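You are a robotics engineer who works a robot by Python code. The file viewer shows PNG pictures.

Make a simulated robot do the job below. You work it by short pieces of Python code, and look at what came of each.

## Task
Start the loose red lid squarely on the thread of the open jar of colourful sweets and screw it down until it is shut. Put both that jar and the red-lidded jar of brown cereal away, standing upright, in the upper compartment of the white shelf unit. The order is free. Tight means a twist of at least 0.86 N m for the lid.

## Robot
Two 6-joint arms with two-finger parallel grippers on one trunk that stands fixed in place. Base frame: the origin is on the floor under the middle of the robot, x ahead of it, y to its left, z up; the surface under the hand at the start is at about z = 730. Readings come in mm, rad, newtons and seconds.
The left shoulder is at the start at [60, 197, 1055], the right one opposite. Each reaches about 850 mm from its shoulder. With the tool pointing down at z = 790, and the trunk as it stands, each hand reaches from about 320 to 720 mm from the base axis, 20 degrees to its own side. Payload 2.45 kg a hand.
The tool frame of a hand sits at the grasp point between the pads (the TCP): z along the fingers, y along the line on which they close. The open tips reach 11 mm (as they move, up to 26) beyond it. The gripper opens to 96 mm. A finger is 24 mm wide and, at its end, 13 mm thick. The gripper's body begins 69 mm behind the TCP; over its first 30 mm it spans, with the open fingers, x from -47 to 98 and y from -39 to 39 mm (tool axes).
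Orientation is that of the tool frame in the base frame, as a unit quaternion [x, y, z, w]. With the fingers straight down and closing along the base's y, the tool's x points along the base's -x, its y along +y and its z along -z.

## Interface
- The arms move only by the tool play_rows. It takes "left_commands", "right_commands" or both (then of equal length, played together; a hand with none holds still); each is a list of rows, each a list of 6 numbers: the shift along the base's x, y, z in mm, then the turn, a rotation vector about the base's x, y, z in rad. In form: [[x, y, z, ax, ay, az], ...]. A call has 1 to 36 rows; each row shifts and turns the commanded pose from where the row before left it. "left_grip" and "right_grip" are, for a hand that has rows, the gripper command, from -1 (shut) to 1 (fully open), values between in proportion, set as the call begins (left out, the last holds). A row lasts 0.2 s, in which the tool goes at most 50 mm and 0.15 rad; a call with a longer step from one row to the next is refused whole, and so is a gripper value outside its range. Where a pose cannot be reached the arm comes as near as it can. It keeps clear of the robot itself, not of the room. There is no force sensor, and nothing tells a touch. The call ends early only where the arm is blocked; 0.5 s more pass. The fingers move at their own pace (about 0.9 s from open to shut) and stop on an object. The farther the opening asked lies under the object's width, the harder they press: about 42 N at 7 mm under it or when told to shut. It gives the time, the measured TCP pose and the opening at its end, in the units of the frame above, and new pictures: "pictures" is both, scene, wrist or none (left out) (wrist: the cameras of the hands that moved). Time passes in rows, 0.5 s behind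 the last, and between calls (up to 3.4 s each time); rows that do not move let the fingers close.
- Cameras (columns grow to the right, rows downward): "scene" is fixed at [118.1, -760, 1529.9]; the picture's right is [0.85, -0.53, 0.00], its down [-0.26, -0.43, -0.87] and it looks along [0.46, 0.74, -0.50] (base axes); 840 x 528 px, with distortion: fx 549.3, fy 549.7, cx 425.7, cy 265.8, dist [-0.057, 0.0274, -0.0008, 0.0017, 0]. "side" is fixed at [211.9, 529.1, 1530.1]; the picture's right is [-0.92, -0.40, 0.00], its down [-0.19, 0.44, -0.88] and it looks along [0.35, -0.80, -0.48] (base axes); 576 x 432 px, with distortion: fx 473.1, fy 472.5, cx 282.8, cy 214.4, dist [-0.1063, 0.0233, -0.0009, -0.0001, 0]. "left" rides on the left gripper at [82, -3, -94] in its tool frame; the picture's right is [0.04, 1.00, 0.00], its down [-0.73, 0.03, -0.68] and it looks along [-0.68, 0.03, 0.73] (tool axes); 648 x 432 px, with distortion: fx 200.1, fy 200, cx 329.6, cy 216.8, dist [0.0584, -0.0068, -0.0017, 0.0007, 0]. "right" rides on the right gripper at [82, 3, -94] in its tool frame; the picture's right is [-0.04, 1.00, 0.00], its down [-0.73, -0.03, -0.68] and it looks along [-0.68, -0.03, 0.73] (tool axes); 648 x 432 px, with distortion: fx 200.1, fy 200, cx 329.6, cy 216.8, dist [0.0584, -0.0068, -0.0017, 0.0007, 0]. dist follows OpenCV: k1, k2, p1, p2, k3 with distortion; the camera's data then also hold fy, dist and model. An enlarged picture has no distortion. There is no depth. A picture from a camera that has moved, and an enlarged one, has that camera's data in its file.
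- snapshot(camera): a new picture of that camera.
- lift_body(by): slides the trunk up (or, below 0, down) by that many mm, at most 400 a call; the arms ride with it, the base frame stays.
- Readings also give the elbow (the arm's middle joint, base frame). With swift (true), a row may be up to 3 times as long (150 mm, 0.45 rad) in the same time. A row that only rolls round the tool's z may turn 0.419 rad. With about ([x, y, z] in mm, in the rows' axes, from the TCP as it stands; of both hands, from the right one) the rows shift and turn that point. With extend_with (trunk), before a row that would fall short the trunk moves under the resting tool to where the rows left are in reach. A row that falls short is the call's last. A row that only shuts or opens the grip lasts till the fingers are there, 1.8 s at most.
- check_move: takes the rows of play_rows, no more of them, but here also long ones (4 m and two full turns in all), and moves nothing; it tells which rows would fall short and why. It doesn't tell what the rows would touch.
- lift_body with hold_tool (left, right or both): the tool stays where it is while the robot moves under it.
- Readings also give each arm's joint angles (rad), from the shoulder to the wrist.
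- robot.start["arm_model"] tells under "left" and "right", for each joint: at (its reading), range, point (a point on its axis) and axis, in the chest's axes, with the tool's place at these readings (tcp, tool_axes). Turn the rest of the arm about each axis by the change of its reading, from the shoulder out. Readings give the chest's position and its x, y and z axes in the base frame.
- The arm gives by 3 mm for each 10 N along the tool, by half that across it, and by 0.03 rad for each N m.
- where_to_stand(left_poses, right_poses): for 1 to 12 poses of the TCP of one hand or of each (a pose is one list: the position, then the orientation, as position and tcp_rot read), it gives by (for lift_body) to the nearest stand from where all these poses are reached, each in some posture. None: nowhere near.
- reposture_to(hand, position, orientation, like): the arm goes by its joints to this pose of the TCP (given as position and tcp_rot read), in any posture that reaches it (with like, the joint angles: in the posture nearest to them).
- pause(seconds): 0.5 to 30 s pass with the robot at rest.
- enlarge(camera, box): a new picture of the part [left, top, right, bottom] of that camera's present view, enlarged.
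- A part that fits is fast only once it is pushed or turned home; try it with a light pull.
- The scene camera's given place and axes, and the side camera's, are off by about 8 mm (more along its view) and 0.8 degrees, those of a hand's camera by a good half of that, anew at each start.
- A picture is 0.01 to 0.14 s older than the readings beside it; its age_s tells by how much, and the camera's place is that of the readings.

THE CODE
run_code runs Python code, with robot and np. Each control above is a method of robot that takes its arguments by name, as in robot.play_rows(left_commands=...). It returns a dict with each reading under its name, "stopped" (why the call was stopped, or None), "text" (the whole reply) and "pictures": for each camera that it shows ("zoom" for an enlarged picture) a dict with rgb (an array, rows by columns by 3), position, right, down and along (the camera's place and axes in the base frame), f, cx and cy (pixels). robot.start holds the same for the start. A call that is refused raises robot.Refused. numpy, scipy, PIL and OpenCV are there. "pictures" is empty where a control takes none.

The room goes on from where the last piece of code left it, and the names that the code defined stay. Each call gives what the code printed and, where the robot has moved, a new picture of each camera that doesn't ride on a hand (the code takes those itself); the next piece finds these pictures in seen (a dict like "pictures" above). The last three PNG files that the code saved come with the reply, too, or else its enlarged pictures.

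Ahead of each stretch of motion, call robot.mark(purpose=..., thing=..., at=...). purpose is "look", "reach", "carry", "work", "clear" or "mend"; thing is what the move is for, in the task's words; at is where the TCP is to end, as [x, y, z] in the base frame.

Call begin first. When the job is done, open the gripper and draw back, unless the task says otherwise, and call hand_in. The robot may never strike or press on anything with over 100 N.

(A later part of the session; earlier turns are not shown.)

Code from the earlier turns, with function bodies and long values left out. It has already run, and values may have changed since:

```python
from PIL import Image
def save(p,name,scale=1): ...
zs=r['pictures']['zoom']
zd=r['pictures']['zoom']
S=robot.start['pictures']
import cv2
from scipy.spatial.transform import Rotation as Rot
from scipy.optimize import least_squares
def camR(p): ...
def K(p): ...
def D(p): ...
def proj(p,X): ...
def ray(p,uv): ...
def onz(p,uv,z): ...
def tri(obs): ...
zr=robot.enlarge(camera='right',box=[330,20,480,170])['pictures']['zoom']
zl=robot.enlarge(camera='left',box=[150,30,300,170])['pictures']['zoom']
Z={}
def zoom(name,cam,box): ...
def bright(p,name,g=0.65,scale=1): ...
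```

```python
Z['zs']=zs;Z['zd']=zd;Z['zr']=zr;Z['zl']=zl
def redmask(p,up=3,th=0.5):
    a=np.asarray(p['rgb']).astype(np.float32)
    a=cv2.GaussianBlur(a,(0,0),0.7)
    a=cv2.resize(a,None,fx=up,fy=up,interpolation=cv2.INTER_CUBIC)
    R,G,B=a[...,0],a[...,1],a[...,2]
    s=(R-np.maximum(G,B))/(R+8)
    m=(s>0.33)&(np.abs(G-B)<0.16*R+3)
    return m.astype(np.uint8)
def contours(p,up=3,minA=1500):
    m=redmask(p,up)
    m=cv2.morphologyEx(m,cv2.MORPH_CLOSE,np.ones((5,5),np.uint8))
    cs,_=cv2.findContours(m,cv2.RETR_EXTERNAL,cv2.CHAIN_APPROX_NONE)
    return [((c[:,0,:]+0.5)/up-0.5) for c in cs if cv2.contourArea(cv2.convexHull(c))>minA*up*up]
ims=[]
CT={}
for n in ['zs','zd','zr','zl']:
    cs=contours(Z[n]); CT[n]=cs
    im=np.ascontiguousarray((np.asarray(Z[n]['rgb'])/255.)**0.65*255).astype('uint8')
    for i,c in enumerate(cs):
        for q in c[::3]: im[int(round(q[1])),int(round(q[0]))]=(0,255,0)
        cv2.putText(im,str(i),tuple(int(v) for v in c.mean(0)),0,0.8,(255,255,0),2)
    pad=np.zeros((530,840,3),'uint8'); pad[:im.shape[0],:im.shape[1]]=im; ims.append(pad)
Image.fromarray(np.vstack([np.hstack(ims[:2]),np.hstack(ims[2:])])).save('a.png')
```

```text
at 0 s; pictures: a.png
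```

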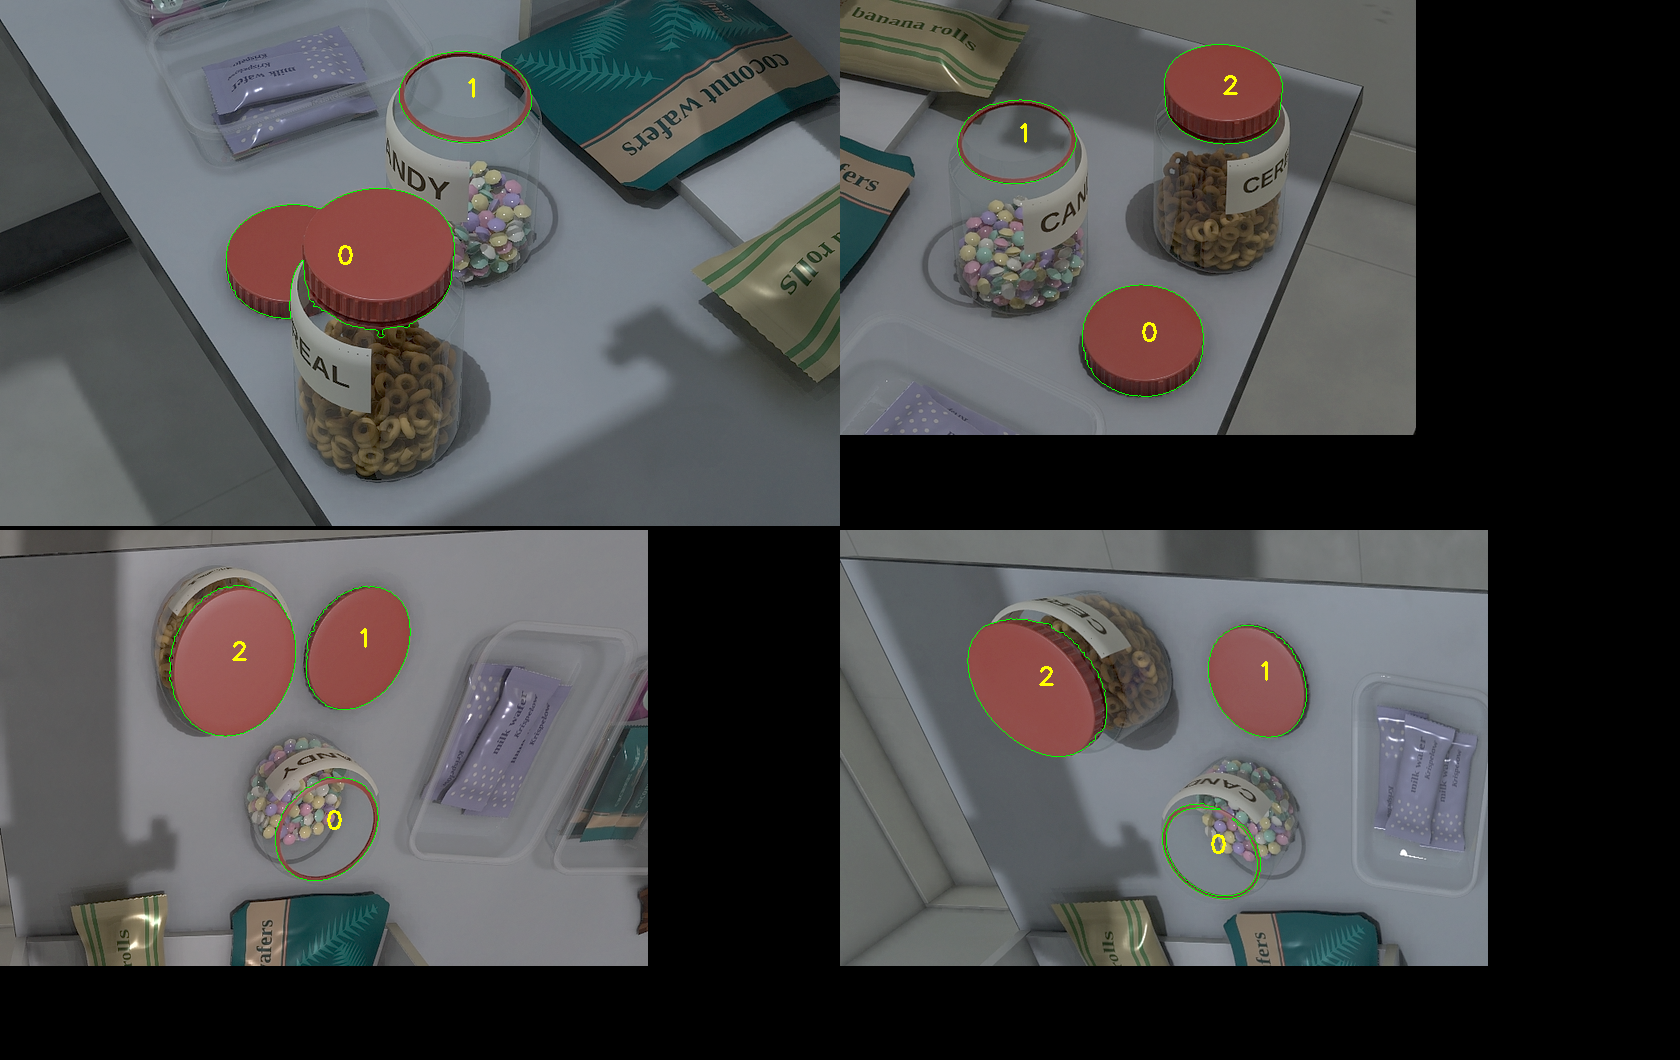

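```python
from scipy.spatial import ConvexHull
def u(pt,s): return ((pt[0]+0.5)/s-0.5,(pt[1]+0.5)/s-0.5)
CAM={'zs':'scene','zd':'side','zr':'right','zl':'left','s_top':'scene','s_mid':'scene','s_bot':'scene','d_top':'side','d_mid':'side','d_bot':'side','r_sh':'right','l_sh':'left','r_f':'right','l_f':'left','s_rf':'scene','d_lf':'side'}
for c in S: Z[c+'0']=S[c]; CAM[c+'0']=c
def corr(p,d):
    # d: shift in camera axes (mm), rotation in camera axes (rad)
    q=dict(p); R=camR(p); U,_,Vt=np.linalg.svd(R); R=U@Vt
    q['position']=np.array(p['position'],float)+R.T@d[:3]
    R2=(R.T@Rot.from_rotvec(d[3:6]).as_matrix()).T
    q['right'],q['down'],q['along']=R2
    return q
def fproj(p,X):
    X=np.atleast_2d(X); Xc=(X-p['position'])@camR(p).T
    x=Xc[:,0]/Xc[:,2];y=Xc[:,1]/Xc[:,2]
    if 'dist' in p:
        k1,k2,p1,p2,k3=p['dist'];r2=x*x+y*y;g=1+k1*r2+k2*r2*r2+k3*r2**3
        x,y=x*g+2*p1*x*y+p2*(r2+2*x*x),y*g+p1*(r2+2*y*y)+2*p2*x*y
    return np.c_[x*p['f']+p['cx'],y*p.get('fy',p['f'])+p['cy']]
TH=np.linspace(0,2*np.pi,90,endpoint=False)
def circ(x,y,z,r): return np.c_[x+r*np.cos(TH),y+r*np.sin(TH),np.full(len(TH),z)]
def hulld(uv,pts):
    e=ConvexHull(uv).equations; return (pts@e[:,:2].T+e[:,2]).max(1)
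def hullpts(c,n=50):
    h=cv2.convexHull(c.astype(np.float32))[:,0,:]
    d=hulld(h.astype(float),c); c=c[d>-0.8]; return c[np.linspace(0,len(c)-1,n).astype(int)]
c=CT['zs'][0]
SIL=[('zs','rim',hullpts(CT['zs'][1])),('zd','rim',hullpts(CT['zd'][1])),('zr','rim',hullpts(CT['zr'][0])),('zl','rim',hullpts(CT['zl'][0])),
('zd','lid',hullpts(CT['zd'][0])),('zr','lid',hullpts(CT['zr'][1])),('zl','lid',hullpts(CT['zl'][1])),
('zs','lid',c[(c[:,0]<285)][::20]),
('zs','cer',c[(c[:,0]>325)&(c[:,1]<280)][::20]),('zd','cer',(lambda c:c[c[:,1]<108][::20])(CT['zd'][2])),('zr','cer',(lambda c:c[c[:,0]>200][::20])(CT['zr'][2])),('zl','cer',(lambda c:c[(c[:,0]<215)&(c[:,1]>100)][::20])(CT['zl'][2]))]
OBS=[('s_top','FRT',(457,281)),('s_top','BRT',(787,192)),('s_top','BLT',(273,74)),('s_top','BLM',(217,409)),
('s_mid','FLM',(227,177)),('s_mid','BLM',(473,100)),('s_rf','FLM',u((563,502),1.5)),('s_bot','FRB',(455,414)),('s_bot','BRB',(751,232)),
('d_top','FLT',u((422,256),1.5)),('d_top','BLT',u((7,200),1.5)),('d_top','BRT',u((443,82),1.5)),('d_top','BRM',u((497,419),1.5)),
('d_bot','FLB',u((173,500),1.5)),('d_bot','TC',u((815,233),1.5)),('d_bot','FRB',u((456,139),1.5)),('zd','TC',(523,86)),
('r_sh','FRM',u((188,455),2)),('r_sh','FLM',u((1104,430),2)),('r_sh','FRB',u((231,110),2)),('r_sh','FLB',u((876,86),2)),
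('l_sh','FRM',u((163,472),2)),('l_sh','FRB',u((484,156),2)),('l_sh','FLB',u((1083,180),2)),('l_sh','BRM',u((457,797),2)),
('right0','TC',u((566,61),2)),('left0','TC',u((228,65),2)),('zl','TC',(0,28)),
('r_sh','P1',u((1144,323),2)),('l_f','P1',u((761,219),2)),('l_f','P2',u((877,250),2)),('s_rf','P2',u((405,597),1.5)),
('r_sh','P3',u((326,56),2)),('l_sh','P3',u((532,114),2)),('s_bot','P3',(337,347)),('d_bot','P3',u((470,170),1.5)),
('r_sh','P4',u((488,37),2)),('l_sh','P4',u((678,107),2)),('s_bot','P4',(234,253)),('d_bot','P4',u((428,243),1.5)),
]
# finger points: hand, kind, sx, sy
FO=[('r_f','right','tip',1,-1,u((335,158),2)),('r_f','right','tip',-1,-1,u((376,271),2)),('r_f','right','tip',1,1,u((953,140),2)),('r_f','right','tip',-1,1,u((924,256),2)),
('r_f','right','base',-1,-1,u((294,470),2)),('r_f','right','base',-1,1,u((1009,453),2)),('r_f','right','cap',1,-1,u((118,378),2)),('r_f','right','cap',1,1,u((1176,352),2)),
('l_f','left','tip',1,-1,u((357,142),2)),('l_f','left','tip',-1,-1,u((386,253),2)),('l_f','left','tip',1,1,u((958,162),2)),('l_f','left','tip',-1,1,u((919,268),2)),
('l_f','left','base',-1,-1,u((300,458),2)),('l_f','left','base',-1,1,u((1005,471),2)),('l_f','left','cap',1,-1,u((122,369),2)),('l_f','left','cap',1,1,u((1191,395),2)),
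('s_rf','right','tip',1,1,u((333,430),1.5)),('s_rf','right','tip',-1,1,u((447,397),1.5)),('s_rf','right','base',-1,1,u((451,163),1.5)),('s_rf','right','cap',1,1,u((289,150),1.5)),('s_rf','right','cap',1,-1,u((750,444),1.5)),
('d_lf','left','tip',1,-1,u((672,497),2)),('d_lf','left','tip',-1,-1,u((535,472),2)),('d_lf','left','base',-1,-1,u((534,220),2)),('d_lf','left','cap',1,-1,u((708,192),2)),('d_lf','left','cap',1,1,u((350,511),2))]
P0=dict(sx=700,sy=-390,syaw=0,W=400,Dp=280,H=600,hm=300,t=15,z0=730,tcx=392,tcy=-397,
 P1x=850,P1y=150,P1z=740,P2x=850,P2y=250,P2z=740,P3x=650,P3y=-320,P3z=750,P4x=650,P4y=-220,P4z=750,
 lx=456,ly=-103,lh=16,lr=37,cx=449,cy=-219,cz=860,cr=37,rx=558,ry=-134,rz=841,rr=34,rh=2,
 pw=11,zt=11,zb=-27,kx=15,ky=57,kz=-32)
for c in ['scene','side','left','right']:
    for i in range(6): P0[c+str(i)]=0.
for h in ['left','right']:
    for i in range(3): P0['e'+h+str(i)]=0.
names=list(P0)
def shelfpts(P):
    R=Rot.from_euler('z',P['syaw']).as_matrix(); o=np.array([P['sx'],P['sy'],P['z0']]); W,Dp,H,hm,t=[P[k] for k in('W','Dp','H','hm','t')]
    L=dict(FRB=(0,0,0),FLB=(0,W,0),BRB=(Dp,0,0),FRT=(0,0,H),FLT=(0,W,H),BRT=(Dp,0,H),BLT=(Dp,W,H),FRM=(0,t,hm),FLM=(0,W-t,hm),BRM=(Dp-5,t,hm),BLM=(Dp-5,W-t,hm))
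    d={k:o+R@np.array(v) for k,v in L.items()}
    d['TC']=np.array([P['tcx'],P['tcy'],P['z0']])
    for k in ['P1','P2','P3','P4']: d[k]=np.array([P[k+'x'],P[k+'y'],P[k+'z']])
    return d
def cylpts(P,k):
    if k=='lid': return np.vstack([circ(P['lx'],P['ly'],P['z0'],P['lr']),circ(P['lx'],P['ly'],P['z0']+P['lh']-1,P['lr']),circ(P['lx'],P['ly'],P['z0']+P['lh'],P['lr']-1)])
    if k=='cer': return np.vstack([circ(P['cx'],P['cy'],P['cz']-P['lh'],P['cr']),circ(P['cx'],P['cy'],P['cz']-1,P['cr']),circ(P['cx'],P['cy'],P['cz'],P['cr']-1)])
    if k=='rim': return np.vstack([circ(P['rx'],P['ry'],P['rz'],P['rr']),circ(P['rx'],P['ry'],P['rz']-P['rh'],P['rr'])])
def res(x,verbose=False):
    P=dict(zip(names,x)); d={c:np.array([P[c+str(i)] for i in range(6)]) for c in ['scene','side','left','right']}
    C={n:corr(Z[n],d[CAM[n]]) for n in CAM}
    r=[]; pts=shelfpts(P)
    for n,k,uv in OBS:
        e=fproj(C[n],pts[k])[0]-uv; r+=list(e/(0.6 if n.endswith('0') else 2.0 if k in('BRM','BLM','BRB','BRT') else 1.0))
        if verbose: print(n,k,e)
    for n,h,kind,sx,sy,uv in FO:
        L={'tip':(sx*P['pw'],sy*48,P['zt']),'base':(sx*P['pw'],sy*48,P['zb']),'cap':(sx*P['kx'],sy*P['ky'],P['kz'])}[kind]
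        X=np.array(robot.start[h+'_position'])+np.array([P['e'+h+str(i)] for i in range(3)])+Rot.from_quat(robot.start[h+'_tcp_rot']).apply(L)
        e=fproj(C[n],X)[0]-uv; r+=list(e/1.5)
        if verbose: print(n,kind,sx,sy,e)
    for n,k,cp in SIL:
        e=hulld(fproj(C[n],cylpts(P,k)),cp); r+=list(e/1.5)
        if verbose: print(n,k,'sil',e.mean().round(2),e.std().round(2))
    for c in d:
        s=(8,0.014) if c in('scene','side') else (5,0.008)
        r+=list(d[c][:3]/s[0])+list(d[c][3:]/s[1])
    for h in ['left','right']: r+=[P['e'+h+str(i)]/0.5 for i in range(3)]
    r+=[(P['zt']-11)/0.5,(P['pw']-11.5)/1,(P['rh']-2)/1]
    return np.array(r)
sol=least_squares(res,np.array([P0[k] for k in names],float),x_scale='jac',loss='soft_l1')
P=dict(zip(names,sol.x)); res(sol.x,True)
sd=np.sqrt(np.diag(np.linalg.inv(sol.jac.T@sol.jac)))
print({k:(round(v,3),round(s,3)) for (k,v),s in zip(P.items(),sd)})
```

```text
s_top FRT [0.34 0.31]
s_top BRT [0.28 0.04]
s_top BLT [-5.09 -0.  ]
s_top BLM [1.62 0.61]
s_mid FLM [-0.17 -1.7 ]
s_mid BLM [1.78 0.81]
s_rf FLM [ 0.13 -0.1 ]
s_bot FRB [-1.59  0.54]
s_bot BRB [-0.15 -3.58]
d_top FLT [ 0.08 -0.14]
d_top BLT [-0.22 -0.44]
d_top BRT [4.01 0.27]
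d_top BRM [-1.23  0.8 ]
d_bot FLB [-0.76 -0.12]
d_bot TC [0.23 0.04]
d_bot FRB [-0.88 -1.22]
zd TC [-0.39  0.22]
r_sh FRM [-0.27 -0.08]
r_sh FLM [ 0.01 -0.21]
r_sh FRB [0.52 0.16]
r_sh FLB [-1.07  0.58]
l_sh FRM [-0.33 -1.41]
l_sh FRB [0.2 0.1]
l_sh FLB [-0.65 -0.45]
l_sh BRM [ 3.15 -0.35]
right0 TC [-0.52 -0.48]
left0 TC [0.07 0.41]
zl TC [ 0.07 -0.04]
r_sh P1 [0.01 0.11]
l_f P1 [ 0.   -0.18]
l_f P2 [-0.01  0.05]
s_rf P2 [-0.01  0.01]
r_sh P3 [-0.56  0.54]
l_sh P3 [ 0.32 -0.09]
s_bot P3 [-0.37  0.1 ]
d_bot P3 [-0.05 -0.19]
r_sh P4 [-0.7   0.54]
l_sh P4 [-0.88  0.53]
s_bot P4 [-2.36  0.29]
d_bot P4 [-1.26  0.2 ]
r_f tip 1 -1 [-0.12  0.59]
r_f tip -1 -1 [-1.59 -2.06]
r_f tip 1 1 [-0.28 -0.92]
r_f tip -1 1 [ 0.56 -2.99]
r_f base -1 -1 [2.63 0.85]
r_f base -1 1 [-3.74  0.91]
r_f cap 1 -1 [-0.28  0.86]
r_f cap 1 1 [-0.08 -0.5 ]
l_f tip 1 -1 [-0.37  0.04]
l_f tip -1 -1 [-0.6  -2.81]
l_f tip 1 1 [ 0.64 -0.1 ]
l_f tip -1 1 [-0.02 -2.59]
l_f base -1 -1 [2.56 0.83]
l_f base -1 1 [-2.88  1.64]
l_f cap 1 -1 [ 0.32 -0.16]
l_f cap 1 1 [-0.07 -0.23]
s_rf tip 1 1 [-1.14 -1.27]
s_rf tip -1 1 [-2.49 -0.37]
s_rf base -1 1 [1.36 1.83]
s_rf cap 1 1 [-0.1   0.04]
s_rf cap 1 -1 [ 0.45 -1.42]
d_lf tip 1 -1 [-1.5  -1.02]
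d_lf tip -1 -1 [ 0.73 -0.38]
d_lf base -1 -1 [-1.34  0.09]
d_lf cap 1 -1 [0.41 0.18]
d_lf cap 1 1 [0.16 0.89]
zs rim sil -0.12 0.2
zd rim sil 0.18 0.3
zr rim sil 0.18 0.35
zl rim sil -0.24 0.33
zd lid sil 0.21 0.27
zr lid sil -0.06 0.64
zl lid sil -0.42 0.68
zs lid sil 0.1 0.42
zs cer sil 0.09 0.29
zd cer sil 0.06 0.36
zr cer sil -0.01 0.52
zl cer sil -0.16 0.16
{'sx': (np.float64(693.795), np.float64(1.249)), 'sy': (np.float64(-395.792), np.float64(1.224)), 'syaw': (np.float64(-0.001), np.float64(0.002)), 'W': (np.float64(393.634), np.float64(1.42)), 'Dp': (np.float64(299.194), np.float64(1.584)), 'H': (np.float64(585.638), np.float64(2.115)), 'hm': (np.float64(296.266), np.float64(1.168)), 't': (np.float64(11.45), np.float64(0.924)), 'z0': (np.float64(733.815), np.float64(2.063)), 'tcx': (np.float64(395.154), np.float64(1.075)), 'tcy': (np.float64(-395.147), np.float64(1.239)), 'P1x': (np.float64(870.435), np.float64(4.214)), 'P1y': (np.float64(227.584), np.float64(3.413)), 'P1z': (np.float64(756.329), np.float64(4.95)), 'P2x': (np.float64(913.786), np.float64(4.05)), 'P2y': (np.float64(364.56), np.float64(4.218)), 'P2z': (np.float64(753.508), np.float64(3.941)), 'P3x': (np.float64(649.82), np.float64(1.354)), 'P3y': (np.float64(-333.959), np.float64(1.166)), 'P3z': (np.float64(759.227), np.float64(2.258)), 'P4x': (np.float64(640.539), np.float64(1.558)), 'P4y': (np.float64(-242.208), np.float64(1.167)), 'P4z': (np.float64(763.077), np.float64(2.264)), 'lx': (np.float64(460.402), np.float64(0.822)), 'ly': (np.float64(-99.896), np.float64(0.711)), 'lh': (np.float64(14.092), np.float64(0.583)), 'lr': (np.float64(37.447), np.float64(0.178)), 'cx': (np.float64(450.49), np.float64(0.74)), 'cy': (np.float64(-214.148), np.float64(0.665)), 'cz': (np.float64(862.807), np.float64(1.619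)), 'cr': (np.float64(37.806), np.float64(0.18)), 'rx': (np.float64(559.396), np.float64(0.849)), 'ry': (np.float64(-129.747), np.float64(0.718)), 'rz': (np.float64(844.443), np.float64(1.701)), 'rr': (np.float64(37.509), np.float64(0.181)), 'rh': (np.float64(0.905), np.float64(0.481)), 'pw': (np.float64(11.351), np.float64(0.211)), 'zt': (np.float64(10.964), np.float64(0.498)), 'zb': (np.float64(-31.402), np.float64(0.625)), 'kx': (np.float64(12.906), np.float64(0.321)), 'ky': (np.float64(60.244), np.float64(0.318)), 'kz': (np.float64(-35.046), np.float64(0.591)), 'scene0': (np.float64(-1.592), np.float64(1.687)), 'scene1': (np.float64(-3.428), np.float64(1.232)), 'scene2': (np.float64(-0.605), np.float64(2.434)), 'scene3': (np.float64(-0.003), np.float64(0.001)), 'scene4': (np.float64(-0.009), np.float64(0.002)), 'scene5': (np.float64(-0.007), np.float64(0.002)), 'side0': (np.float64(-2.948), np.float64(1.419)), 'side1': (np.float64(7.501), np.float64(1.436)), 'side2': (np.float64(8.641), np.float64(2.487)), 'side3': (np.float64(0.005), np.float64(0.002)), 'side4': (np.float64(-0.002), np.float64(0.002)), 'side5': (np.float64(0.01), np.float64(0.002)), 'left0': (np.float64(-0.723), np.float64(0.627)), 'left1': (np.float64(-3.184), np.float64(0.823)), 'left2': (np.float64(6.57), np.float64(0.881)), 'left3': (np.float64(-0.002), np.float64(0.002)), 'left4': (np.float64(-0.0), np.float64(0.002)), 'left5': (np.float64(0.001), np.float64(0.002)), 'right0': (np.float64(3.024), np.float64(0.639)), 'right1': (np.float64(0.308), np.float64(0.779)), 'right2': (np.float64(-5.529), np.float64(0.847)), 'right3': (np.float64(-0.002), np.float64(0.002)), 'right4': (np.float64(0.001), np.float64(0.002)), 'right5': (np.float64(0.0), np.float64(0.002)), 'eleft0': (np.float64(-0.27), np.float64(0.549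)), 'eleft1': (np.float64(-0.139), np.float64(0.518)), 'eleft2': (np.float64(0.611), np.float64(0.751)), 'eright0': (np.float64(0.275), np.float64(0.552)), 'eright1': (np.float64(0.115), np.float64(0.509)), 'eright2': (np.float64(-0.492), np.float64(0.694))}
at 0 s; pictures: none, as the robot has not moved
```

```python
DC={c:np.array([P[c+str(i)] for i in range(6)]) for c in ['scene','side','left','right']}
def Zc(name,cam,box):
    p=zoom(name,cam,box); CAM[name]=cam; q=corr(p,DC[cam]); return q
q1=Zc('s_neck','scene',[420,350,490,440]); q2=Zc('d_neck','side',[232,305,296,390]); q3=Zc('s_cer','scene',[390,400,465,505])
def stretch(p,name,scale=1,lo=1,hi=99):
    a=np.asarray(p['rgb']).astype(float); l,h=np.percentile(a,[lo,hi]); a=np.clip((a-l)/(h-l),0,1)**0.8*255
    im=Image.fromarray(a.astype('uint8'))
    if scale!=1: im=im.resize((int(im.width*scale),int(im.height*scale)),Image.LANCZOS)
    im.save(name)
stretch(q1,'a.png',2);stretch(q2,'b.png',2);stretch(q3,'c.png',2)
```

```text
at 0 s; pictures: a.png, b.png, c.png
```

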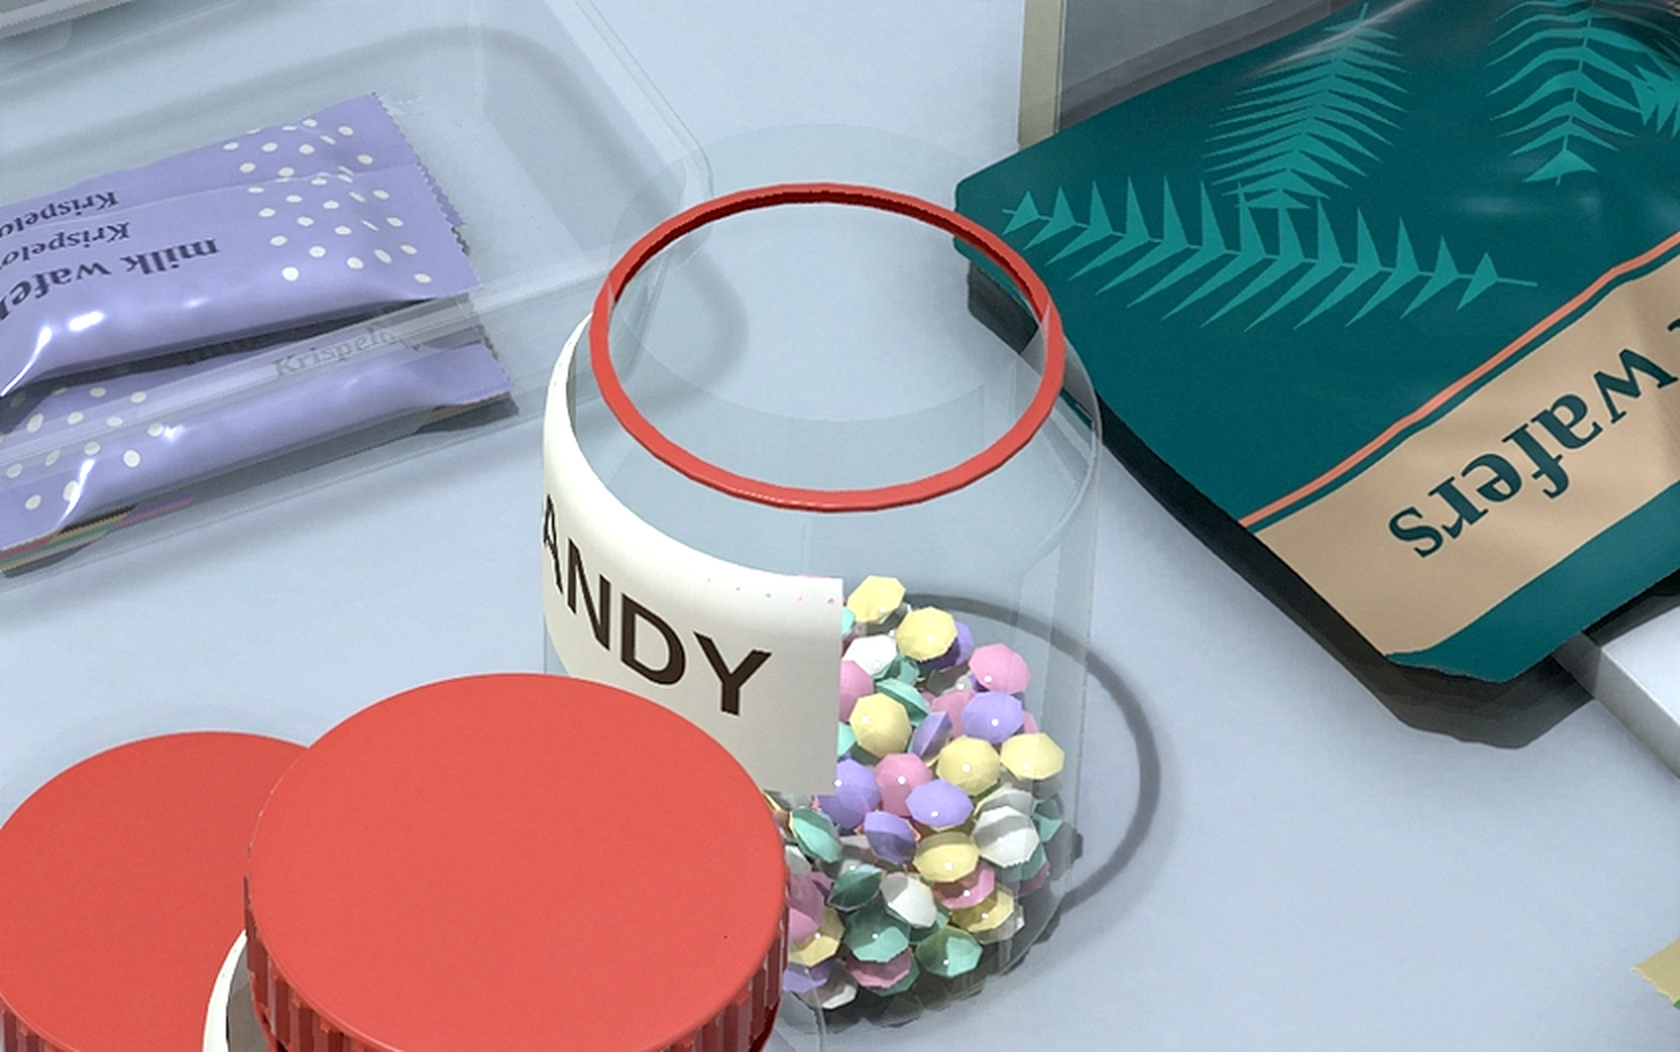

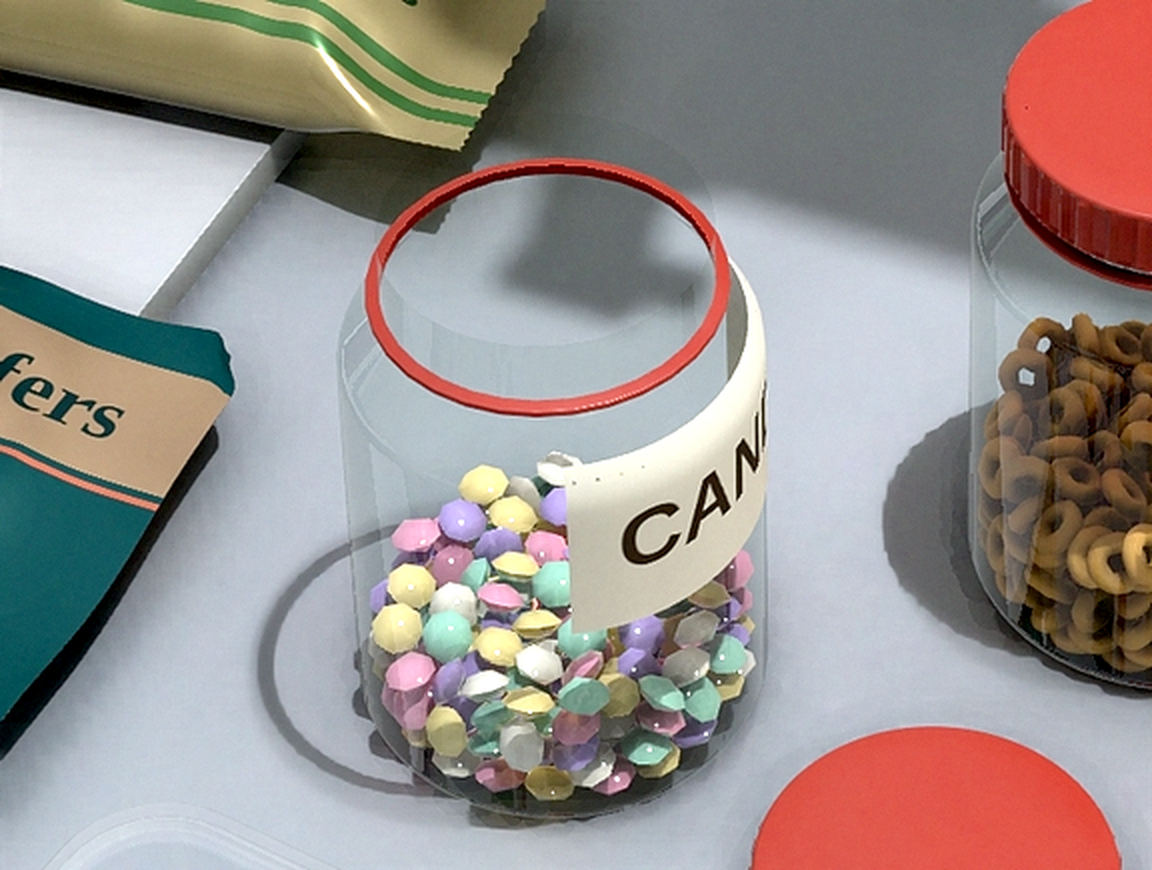

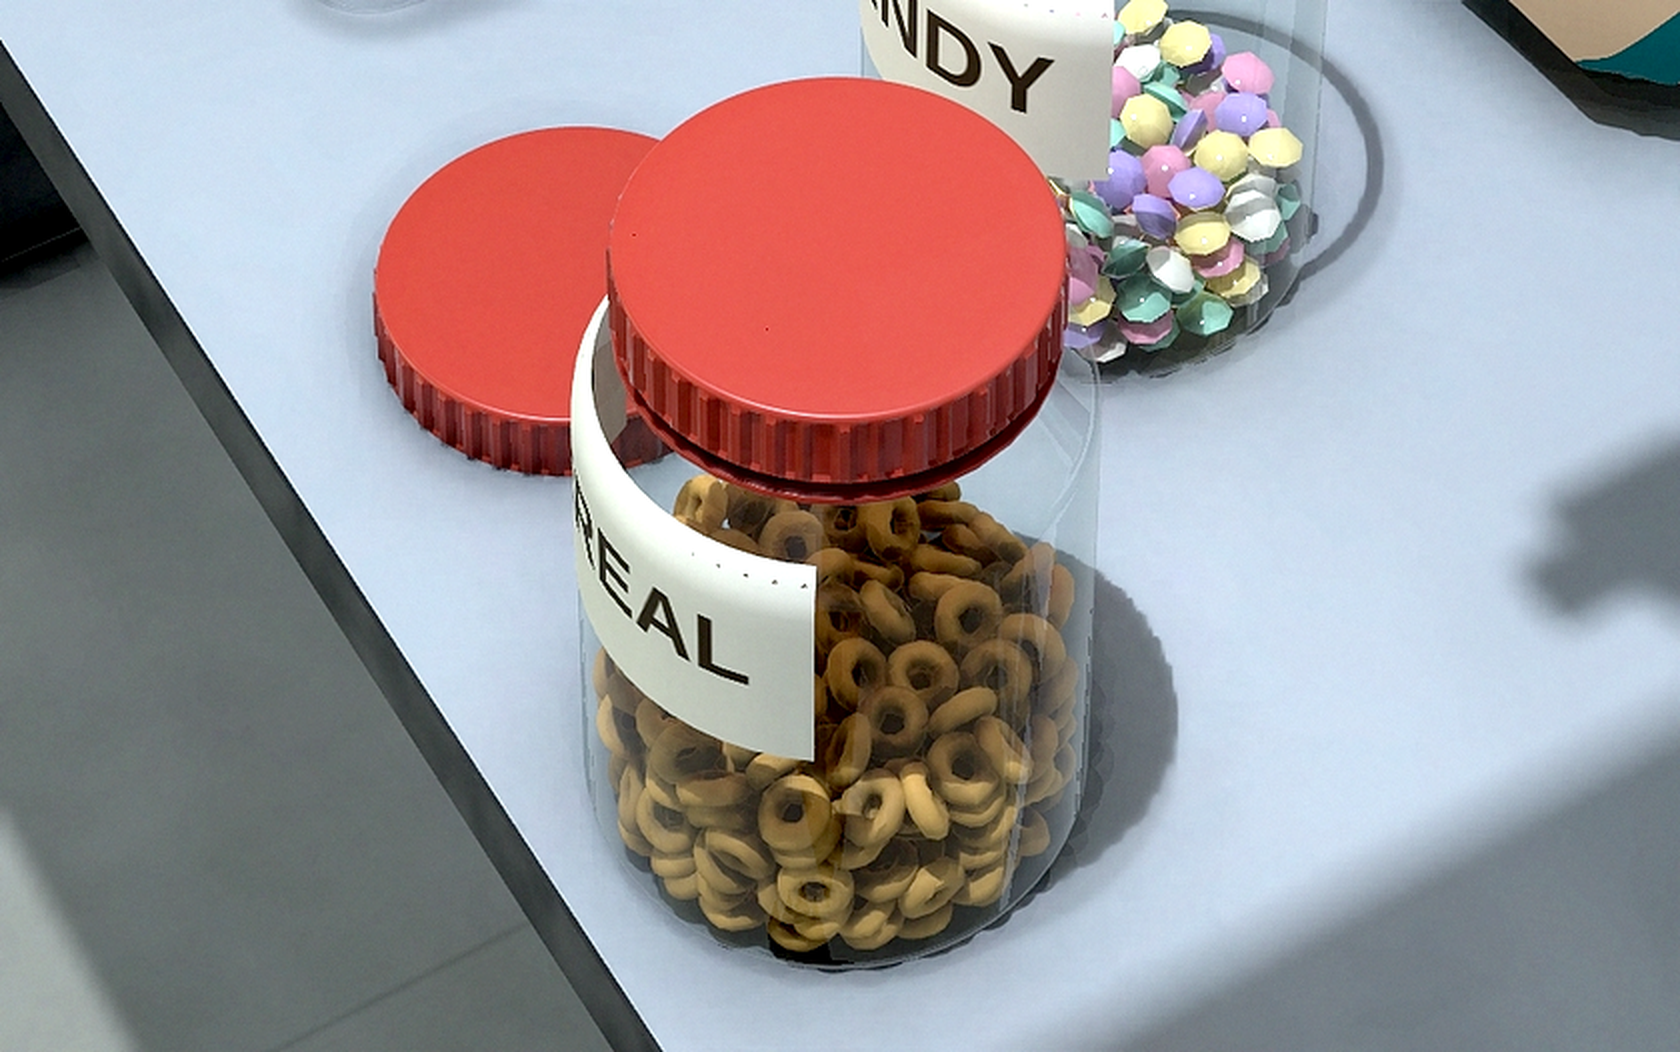

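```python
def axisdist(p,uv,cx,cy):
    d=ray(p,uv)[0]; o=p['position']; t=((cx-o[0])*d[0]+(cy-o[1])*d[1])/(d[0]**2+d[1]**2); X=o+t*d
    return round(float(np.hypot(X[0]-cx,X[1]-cy)),1),round(float(X[2]),1)
J=np.array([P['rx'],P['ry']]); CE=np.array([P['cx'],P['cy']]); LD=np.array([P['lx'],P['ly']])
for uv in [(545,640),(1103,450),(1079,850),(1047,280),(610,260)]: print('s',uv,axisdist(q1,u(uv,2),*J))
for uv in [(337,360),(354,620),(769,650),(715,230),(382,235)]: print('d',uv,axisdist(q2,u(uv,2),*J))
for uv in [(1101,400),(1088,770),(583,690),(592,820),(608,270),(1068,270)]: print('c',uv,axisdist(q3,u(uv,2),*CE))
for z in [856,858,860,862,864]:
    print(z,[np.round(np.linalg.norm(onz(q1,u(uv,2),z)[0,:2]-J),1) for uv in [(820,422),(830,124)]],[np.round(np.linalg.norm(onz(q2,u(uv,2),z)[0,:2]-J),1) for uv in [(550,346)]])
C={n:corr(Z[n],DC[CAM[n]]) for n in CAM}
def overlay(p,curves,name,scale=2,g=0.65):
    a=(np.asarray(p['rgb']).astype(float)/255)**g*255
    im=cv2.resize(a.astype('uint8'),None,fx=scale,fy=scale,interpolation=cv2.INTER_CUBIC)
    for cv in curves:
        for q in fproj(p,cv):
            if np.all(np.abs(q)<1e4): cv2.circle(im,tuple(int(round((v+0.5)*scale-0.5)) for v in q),1,(0,255,0),-1)
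    Image.fromarray(im).save(name)
# tray near the jar
for nm,obs in {'trayFR':[(C['zr'],(416,322)),(C['zl'],(520,342))],'trayNR':[(C['zr'],(497,98)),(C['zl'],(521,149))],
 'wafer corner':[(C['r_sh'],u((622,48),2)),(C['l_sh'],u((825,130),2)),(C['s_bot'],(200,187))],'wafer corner L':[(C['r_sh'],u((845,37),2)),(C['l_sh'],u((1025,130),2)),(C['s_bot'],(74,70))]}.items(): print(nm,tri(obs))
print(shelfpts(P))
```

```text
s (545, 640) (44.3, 779.0)
s (1103, 450) (44.8, 826.4)
s (1079, 850) (45.2, 737.8)
s (1047, 280) (34.3, 860.3)
s (610, 260) (34.5, 860.2)
d (337, 360) (44.4, 828.3)
d (354, 620) (44.6, 754.1)
d (769, 650) (44.8, 737.8)
d (715, 230) (34.8, 856.8)
d (382, 235) (33.4, 860.3)
c (1101, 400) (44.2, 829.3)
c (1088, 770) (44.5, 736.7)
c (583, 690) (44.2, 756.7)
c (592, 820) (43.4, 722.5)
c (608, 270) (38.0, 858.3)
c (1068, 270) (38.0, 858.9)
856 [np.float64(31.5), np.float64(38.7)] [np.float64(31.7)]
858 [np.float64(33.7), np.float64(36.4)] [np.float64(33.9)]
860 [np.float64(35.9), np.float64(34.0)] [np.float64(36.0)]
862 [np.float64(38.1), np.float64(31.6)] [np.float64(38.2)]
864 [np.float64(40.2), np.float64(29.2)] [np.float64(40.3)]
trayFR (array([600.1 , -25.35, 779.72]), [2.8, 2.8])
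trayNR (array([448.35, -11.5 , 771.44]), [0.7, 0.7])
wafer corner (array([ 666.39, -164.27,  740.31]), [7.3, 3.3, 10.0])
wafer corner L (array([652.15, -34.76, 758.85]), [4.5, 4.3, 6.0])
{'FRB': array([ 693.79, -395.79,  733.82]), 'FLB': array([694.27,  -2.16, 733.82]), 'BRB': array([ 992.99, -396.15,  733.82]), 'FRT': array([ 693.79, -395.79, 1319.45]), 'FLT': array([ 694.27,   -2.16, 1319.45]), 'BRT': array([ 992.99, -396.15, 1319.45]), 'BLT': array([ 993.47,   -2.52, 1319.45]), 'FRM': array([ 693.81, -384.34, 1030.08]), 'FLM': array([ 694.26,  -13.61, 1030.08]), 'BRM': array([ 988.  , -384.7 , 1030.08]), 'BLM': array([ 988.45,  -13.97, 1030.08]), 'TC': array([ 395.15, -395.15,  733.82]), 'P1': array([870.44, 227.58, 756.33]), 'P2': array([913.79, 364.56, 753.51]), 'P3': array([ 649.82, -333.96,  759.23]), 'P4': array([ 640.54, -242.21,  763.08])}
at 0 s; pictures: none, as the robot has not moved
```

```python
AM=robot.start['arm_model']; IDX=[0,1,3,4,5,6]
chest=np.array(robot.start['chest position'],float)
def fk(h,q,ch=None,allp=False):
    ch=chest if ch is None else ch
    m=AM[h]; R=np.eye(3); t=np.zeros(3); pts=[]
    for i in range(7):
        p=np.array(m['point'][i]); pts.append(R@p+t+ch)
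        a=np.array(m['axis'][i])
        if i==2: continue
        Ri=Rot.from_rotvec(a/np.linalg.norm(a)*(q[i]-m['at'][i])).as_matrix()
        t=R@(p-Ri@p)+t; R=R@Ri
    T=R@np.array(m['tcp'])+t+ch; Rt=R@np.array(m['tool_axes']).T
    U,_,Vt=np.linalg.svd(Rt); Rt=U@Vt
    return (T,Rt,np.array(pts)) if allp else (T,Rt)
def ik(h,T,R,q0,ch=None,bounds=True):
    rg=np.array(AM[h]['range'])[IDX]
    def f(x):
        q=np.zeros(7);q[IDX]=x; t,r=fk(h,q,ch)
        return np.r_[(t-T)/200,Rot.from_matrix(r@R.T).as_rotvec()]
    x0=np.array(q0,float)[IDX]
    s=least_squares(f,np.clip(x0,rg[:,0]+1e-3,rg[:,1]-1e-3),bounds=(rg[:,0],rg[:,1])) if bounds else least_squares(f,x0,method='lm')
    q=np.zeros(7);q[IDX]=s.x; return q,np.linalg.norm(s.fun)
def side(az,pitch=0,up=True):
    az,pitch=np.radians([az,pitch])
    z=np.array([np.cos(az)*np.cos(pitch),np.sin(az)*np.cos(pitch),-np.sin(pitch)])
    x=np.array([np.cos(az)*np.sin(pitch),np.sin(az)*np.sin(pitch),np.cos(pitch)])*(1 if up else -1)
    return np.c_[x,np.cross(z,x),z]
def down(yaw): return Rot.from_euler('z',yaw).as_matrix()@np.diag([-1.,1,-1])
def allik(h,T,R,ch=None):
    out=[]
    for j5,j6,j7 in [(0,-1,2.8),(0,-1,-2.8),(2.5,1,0),(-2.5,1,0),(0,1,0),(0,-1,0),(1.5,1,1.5),(-1.5,1,-1.5),(1.5,-1,1.5),(-1.5,-1,-1.5)]:
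        q,e=ik(h,np.array(T,float),R,[0,0.8,0,1.5,j5,j6,j7],ch)
        if e<1e-3 and not any(np.abs(q-o).max()<0.02 for o in out): out.append(q)
    return out
for h in ['left','right']: print(fk(h,robot.start[h+'_joint angles'])[0],robot.start[h+'_position'])
for nm,T,azs in [('cer',(450,-214,795),[0,20,40,60,80]),('sw',(559,-130,795),[20,30,45,60,80]),('shelfR',(790,-290,1092),[-20,0,15]),('shelfL',(790,-120,1092),[0,15,30])]:
    for az in azs:
        print(nm,az,[np.round(q[IDX],2).tolist() for q in allik('right',T,side(az,3))])
for T in [(460,-100,748),(559,-130,865)]:
    for yaw in [0,1.5,-1.5]: print(T,yaw,[np.round(q[IDX],2).tolist() for q in allik('left',T,down(yaw))])
```

```text
[ 429.1    90.54 1281.07] [429.9, 91.0, 1278.3]
[ 472.26 -299.77 1231.36] [472.0, -298.9, 1229.5]
cer 0 []
cer 20 [[0.76, 1.24, 2.3, -1.05, -1.6, 2.46], [0.76, 1.24, 2.3, 2.09, 1.6, -0.68]]
cer 40 [[0.82, 1.14, 2.12, -1.44, -1.31, 2.75], [0.82, 1.14, 2.12, 1.7, 1.31, -0.39]]
cer 60 [[0.79, 1.12, 1.87, 1.29, 1.26, -0.02]]
cer 80 [[0.72, 1.17, 1.57, -2.2, -1.39, -2.86], [0.72, 1.18, 1.57, 0.94, 1.39, 0.28]]
sw 20 [[0.31, 1.3, 2.06, -0.61, -1.58, 2.68], [0.31, 1.3, 2.06, 2.53, 1.58, -0.46]]
sw 30 [[0.39, 1.26, 2.0, -0.85, -1.42, 2.74], [0.39, 1.26, 2.0, 2.29, 1.42, -0.4]]
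sw 45 [[0.46, 1.23, 1.85, -1.22, -1.25, 2.95], [0.46, 1.23, 1.85, 1.92, 1.25, -0.19]]
sw 60 [[0.48, 1.24, 1.64, 1.55, 1.21, 0.1]]
sw 80 [[0.46, 1.34, 1.26, -2.0, -1.37, -2.67], [0.46, 1.34, 1.26, 1.14, 1.37, 0.48]]
shelfR -20 [[-0.0, 0.84, 1.38, 0.5, -0.79, 2.42], [-0.0, 0.84, 1.38, -2.64, 0.79, -0.72]]
shelfR 0 [[0.14, 0.78, 1.41, -0.22, -0.58, 2.97]]
shelfR 15 [[0.24, 0.8, 1.29, -0.95, -0.58, -2.69], [0.24, 0.8, 1.29, 2.19, 0.58, 0.45]]
shelfL 0 [[-0.17, 0.88, 1.43, 0.3, -0.71, 2.57], [-0.17, 0.88, 1.43, -2.85, 0.71, -0.57]]
shelfL 15 [[-0.07, 0.85, 1.41, 2.84, 0.57, -0.11]]
shelfL 30 [[0.03, 0.88, 1.28, -1.03, -0.59, -2.63], [0.03, 0.88, 1.28, 2.12, 0.59, 0.51]]
(460, -100, 748) 0 [[-0.56, 1.26, 1.49, 2.64, -0.64, -2.14], [-0.56, 1.26, 1.49, -0.5, 0.65, 1.0]]
(460, -100, 748) 1.5 [[-0.56, 1.26, 1.49, -0.5, 0.65, 2.5], [-0.56, 1.26, 1.49, 2.64, -0.64, -0.64]]
(460, -100, 748) -1.5 [[-0.56, 1.26, 1.49, 2.64, -0.64, 2.65], [-0.56, 1.26, 1.49, -0.5, 0.65, -0.5]]
(559, -130, 865) 0 [[-0.57, 1.33, 0.82, 2.83, -1.2, -2.43], [-0.57, 1.33, 0.82, -0.31, 1.2, 0.71]]
(559, -130, 865) 1.5 [[-0.57, 1.33, 0.82, -0.31, 1.2, 2.21], [-0.57, 1.33, 0.82, 2.83, -1.2, -0.93]]
(559, -130, 865) -1.5 [[-0.57, 1.33, 0.82, 2.83, -1.2, 2.36], [-0.57, 1.33, 0.82, -0.31, 1.2, -0.79]]
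at 0 s; pictures: none, as the robot has not moved
```

```python
q=Zc('s_hand','scene',[385,110,540,215]); stretch(q,'a.png',1.5)
def toolpt(p,uv,h,axis,val,rd=None):
    rd=rd or robot.start
    R=Rot.from_quat(rd[h+'_tcp_rot']).as_matrix(); T=np.array(rd[h+'_position'])
    o=R.T@(p['position']-T); d=R.T@ray(p,uv)[0]; t=(val-o[axis])/d[axis]; return o+t*d
for x in [13,15,17,19]:
    print(x,toolpt(C['l_f'],u((378,735),2),'left',0,x),toolpt(C['l_f'],u((975,742),2),'left',0,x),toolpt(C['s_rf'],u((612,148),1.5),'right',0,x),toolpt(C['d_lf'],u((468,172),2),'left',0,x))
```

```text
13 [ 13.   -23.48 -70.14] [ 13.    23.85 -70.17] [ 13.   -24.81 -66.58] [ 13.    22.91 -68.25]
15 [ 15.   -22.95 -70.63] [ 15.    23.01 -70.66] [ 15.   -27.36 -67.97] [ 15.    27.02 -69.98]
17 [ 17.   -22.41 -71.13] [ 17.    22.17 -71.15] [ 17.   -29.9  -69.36] [ 17.    31.12 -71.71]
19 [ 19.   -21.88 -71.62] [ 19.    21.33 -71.64] [ 19.   -32.44 -70.75] [ 19.    35.23 -73.45]
at 0 s; pictures: a.png
```

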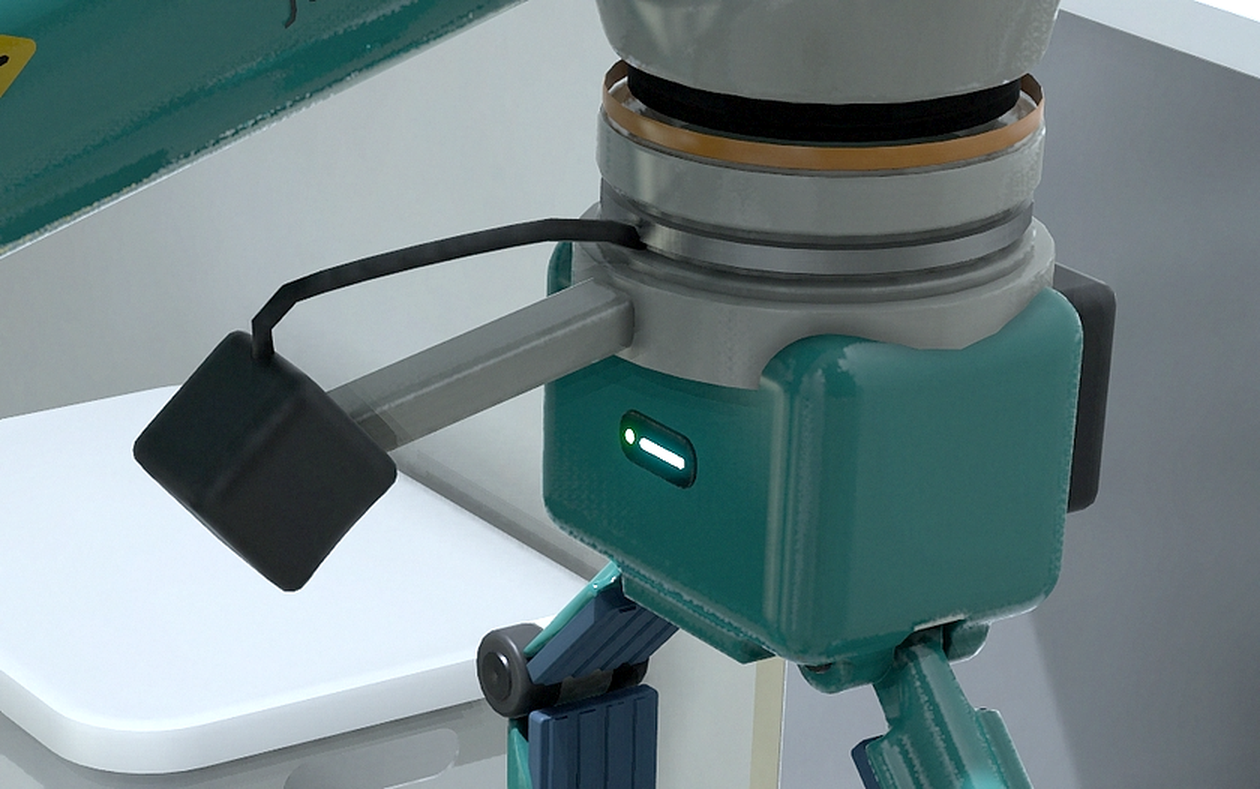

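```python
for uv in [(292,592),(397,472),(305,378),(200,510)]: print(uv,toolpt(q,u(uv,1.5),'right',1,-9))
for uv in [(1100,505),(1115,292)]: print(uv,toolpt(q,u(uv,1.5),'right',0,-47))
from scipy.spatial.transform import Slerp
from scipy.interpolate import CubicSpline, PchipInterpolator
last=dict(robot.start)
def meas(h,rd=None):
    rd=rd or last; return np.array(rd[h+'_position'],float),Rot.from_quat(rd[h+'_tcp_rot']).as_matrix()
cmd={'left':(np.array([429.9,91.0,1278.3]),down(0)),'right':(np.array([472.0,-298.9,1229.5]),down(0))}
def ease(n,a=0.25,b=0.3):
    t=(np.arange(n*20)+0.5)/(n*20); v=np.ones_like(t)
    if a>0: v=np.minimum(v,np.sin(np.clip(t/a,0,1)*np.pi/2))
    if b>0: v=np.minimum(v,np.sin(np.clip((1-t)/b,0,1)*np.pi/2))
    s=np.cumsum(v); return (s/s[-1])[19::20]
def bez(ps,s):
    ps=[np.array(p,float) for p in ps]
    while len(ps)>1: ps=[(1-s)*a+s*b for a,b in zip(ps[:-1],ps[1:])]
    return ps[0]
def slerp(R0,R1,s): return Rot.from_rotvec(Rot.from_matrix(R1@R0.T).as_rotvec()*s).as_matrix()@R0
def sstep(s,a=0,b=1):
    t=np.clip((s-a)/(b-a),0,1); return t*t*(3-2*t)
def timed(f,vl=40,va=0.13,n=None,a=0.25,b=0.3):
    ss=np.linspace(0,1,301); ps=[f(s) for s in ss]
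    c=np.r_[0,np.cumsum([max(1e-6,np.hypot(np.linalg.norm(q[0]-p[0])/vl,Rot.from_matrix(q[1]@p[1].T).magnitude()/va)) for p,q in zip(ps[:-1],ps[1:])])]
    if n is None: n=int(np.ceil(c[-1]/(1-0.363*(a+b))))
    return [f(np.interp(e*c[-1],c,ss)) for e in ease(n,a,b)]
def torows(h,poses,start=None):
    p0,R0=start or cmd[h]; rows=[]
    for p,R in poses:
        rows.append([float(v) for v in np.r_[p-p0,Rot.from_matrix(R@R0.T).as_rotvec()]]); p0,R0=p,R
    return rows
def trace(h,poses,q0=None,every=1):
    q=np.array(q0 if q0 is not None else last[h+'_joint angles']); ch=np.array(last['chest position']); out=[]
    for i,(p,R) in enumerate(poses):
        q2,e=ik(h,p,R,q,ch); pts=fk(h,q2,ch,True)[2]
        if every and (i%every==0 or i==len(poses)-1): print(i,p.round(0),q2[IDX].round(2),'dq',np.abs(q2-q).max().round(2),'err',round(e,3),'elb',pts[3].round(0),'wr',pts[5].round(0))
        q=q2; out.append(q)
    return out
def play(left=None,right=None,lg=None,rg=None,pictures='none',**kw):
    global last
    a={}; n=max(len(left or []),len(right or []))
    for h,ps,g in (('left',left,lg),('right',right,rg)):
        if ps is not None:
            ps=list(ps)+[ps[-1] if len(ps) else cmd[h]]*(n-len(ps)); a[h+'_commands']=torows(h,ps)
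            if g is not None: a[h+'_grip']=g
    if pictures!='none': a['pictures']=pictures
    r=robot.play_rows(**a,**kw); last=r
    for h,ps in (('left',left),('right',right)):
        if ps: cmd[h]=ps[-1]
    report(); return r
def err(h):
    p,R=meas(h); return p-cmd[h][0],Rot.from_matrix(R@cmd[h][1].T).as_rotvec()
def report():
    print('t',last['time_s'],'stopped',last['stopped'],'chest',last['chest position'])
    for h in ['left','right']:
        e=err(h); print(' ',h,last[h+'_position'],'gap',last[h+'_finger_gap'],'dp',e[0].round(1),'dr(mrad)',(e[1]*1000).round(0),'q',last[h+'_joint angles'])
AZ=45; RG=side(AZ,3)
gC=np.r_[CE,797.]; preC=gC-RG[:,2]*85
p0,R0=cmd['right']
f=lambda s:(bez([p0,[440,-310,1080],preC+[-25,-25,110],preC],s),slerp(R0,RG,s))
pathR=timed(f,vl=48,va=0.145); qs=trace('right',pathR)
print(robot.check_move(right_commands=torows('right',pathR))['text'])
```

```text
(292, 592) [ 91.76  -9.   -90.23]
(397, 472) [  75.08   -9.   -104.2 ]
(305, 378) [  89.55   -9.   -120.14]
(200, 510) [ 105.82   -9.   -104.84]
(1100, 505) [-47.   -14.78 -77.17]
(1115, 292) [ -47.    -13.47 -110.09]
0 [ 471. -299. 1227.] [-0.09  0.34  1.   -0.35  1.83  0.01] dq 0.02 err 0.0 elb [ 205. -289. 1345.] wr [ 472. -301. 1449.]
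1 [ 470. -300. 1219.] [-0.07  0.33  1.02 -0.32  1.81  0.04] dq 0.03 err 0.0 elb [ 203. -293. 1345.] wr [ 473. -308. 1441.]
2 [ 467. -300. 1207.] [-0.03  0.32  1.07 -0.27  1.78  0.07] dq 0.05 err 0.0 elb [ 200. -298. 1344.] wr [ 474. -319. 1428.]
3 [ 463. -301. 1191.] [ 0.02  0.31  1.13 -0.2   1.74  0.11] dq 0.06 err 0.0 elb [ 196. -305. 1344.] wr [ 474. -334. 1410.]
4 [ 458. -302. 1172.] [ 0.08  0.29  1.21 -0.13  1.69  0.15] dq 0.07 err 0.0 elb [ 191. -313. 1343.] wr [ 472. -351. 1387.]
5 [ 452. -303. 1151.] [ 0.14  0.28  1.29 -0.05  1.64  0.18] dq 0.08 err 0.0 elb [ 186. -321. 1342.] wr [ 469. -370. 1361.]
6 [ 446. -303. 1129.] [0.21 0.27 1.38 0.03 1.58 0.21] dq 0.08 err 0.0 elb [ 182. -328. 1340.] wr [ 463. -388. 1333.]
7 [ 440. -303. 1107.] [0.28 0.27 1.46 0.11 1.52 0.22] dq 0.08 err 0.0 elb [ 179. -336. 1338.] wr [ 455. -406. 1303.]
8 [ 434. -303. 1085.] [0.34 0.27 1.54 0.19 1.46 0.22] dq 0.08 err 0.0 elb [ 177. -343. 1335.] wr [ 446. -423. 1272.]
9 [ 427. -303. 1064.] [0.41 0.28 1.61 0.27 1.41 0.21] dq 0.08 err 0.0 elb [ 176. -351. 1331.] wr [ 435. -438. 1239.]
10 [ 421. -302. 1042.] [0.48 0.3  1.68 0.35 1.36 0.19] dq 0.08 err 0.0 elb [ 177. -360. 1326.] wr [ 422. -451. 1206.]
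11 [ 415. -301. 1020.] [0.54 0.32 1.75 0.43 1.32 0.16] dq 0.08 err 0.0 elb [ 179. -369. 1319.] wr [ 408. -463. 1172.]
12 [ 409. -300.  999.] [0.61 0.35 1.81 0.51 1.28 0.13] dq 0.08 err 0.0 elb [ 183. -380. 1310.] wr [ 393. -472. 1138.]
13 [ 404. -299.  978.] [0.67 0.39 1.87 0.59 1.25 0.09] dq 0.08 err 0.0 elb [ 187. -392. 1299.] wr [ 377. -480. 1103.]
14 [ 399. -297.  957.] [0.73 0.44 1.92 0.67 1.22 0.05] dq 0.08 err 0.0 elb [ 191. -405. 1286.] wr [ 360. -485. 1068.]
15 [ 395. -295.  936.] [0.78 0.5  1.96 0.75 1.21 0.01] dq 0.08 err 0.0 elb [ 196. -418. 1270.] wr [ 343. -488. 1033.]
16 [ 391. -293.  916.] [ 0.83  0.56  2.    0.83  1.19 -0.04] dq 0.08 err 0.0 elb [ 200. -432. 1251.] wr [ 326. -488.  999.]
17 [ 388. -290.  896.] [ 0.88  0.63  2.03  0.92  1.19 -0.08] dq 0.08 err 0.0 elb [ 204. -446. 1230.] wr [ 308. -485.  965.]
18 [ 386. -288.  877.] [ 0.93  0.7   2.05  1.    1.19 -0.12] dq 0.08 err 0.0 elb [ 207. -460. 1206.] wr [ 291. -480.  932.]
19 [ 386. -285.  858.] [ 0.97  0.78  2.06  1.08  1.2  -0.16] dq 0.08 err 0.0 elb [ 209. -471. 1182.] wr [ 276. -473.  902.]
20 [ 386. -282.  842.] [ 1.    0.85  2.07  1.15  1.21 -0.18] dq 0.07 err 0.0 elb [ 210. -481. 1157.] wr [ 263. -463.  875.]
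21 [ 386. -280.  828.] [ 1.02  0.92  2.08  1.21  1.23 -0.21] dq 0.07 err 0.0 elb [ 211. -487. 1135.] wr [ 252. -454.  853.]
22 [ 388. -277.  816.] [ 1.03  0.97  2.08  1.27  1.25 -0.22] dq 0.05 err 0.0 elb [ 212. -491. 1117.] wr [ 244. -445.  835.]
23 [ 389. -276.  808.] [ 1.04  1.01  2.08  1.31  1.27 -0.23] dq 0.04 err 0.0 elb [ 213. -493. 1104.] wr [ 238. -437.  823.]
24 [ 390. -275.  803.] [ 1.05  1.04  2.08  1.34  1.28 -0.23] dq 0.03 err 0.0 elb [ 213. -494. 1095.] wr [ 235. -432.  815.]
25 [ 390. -274.  801.] [ 1.05  1.05  2.08  1.34  1.28 -0.24] dq 0.01 err 0.0 elb [ 213. -495. 1092.] wr [ 234. -431.  813.]
every row is in reach
at 0 s; pictures: scene, side
```

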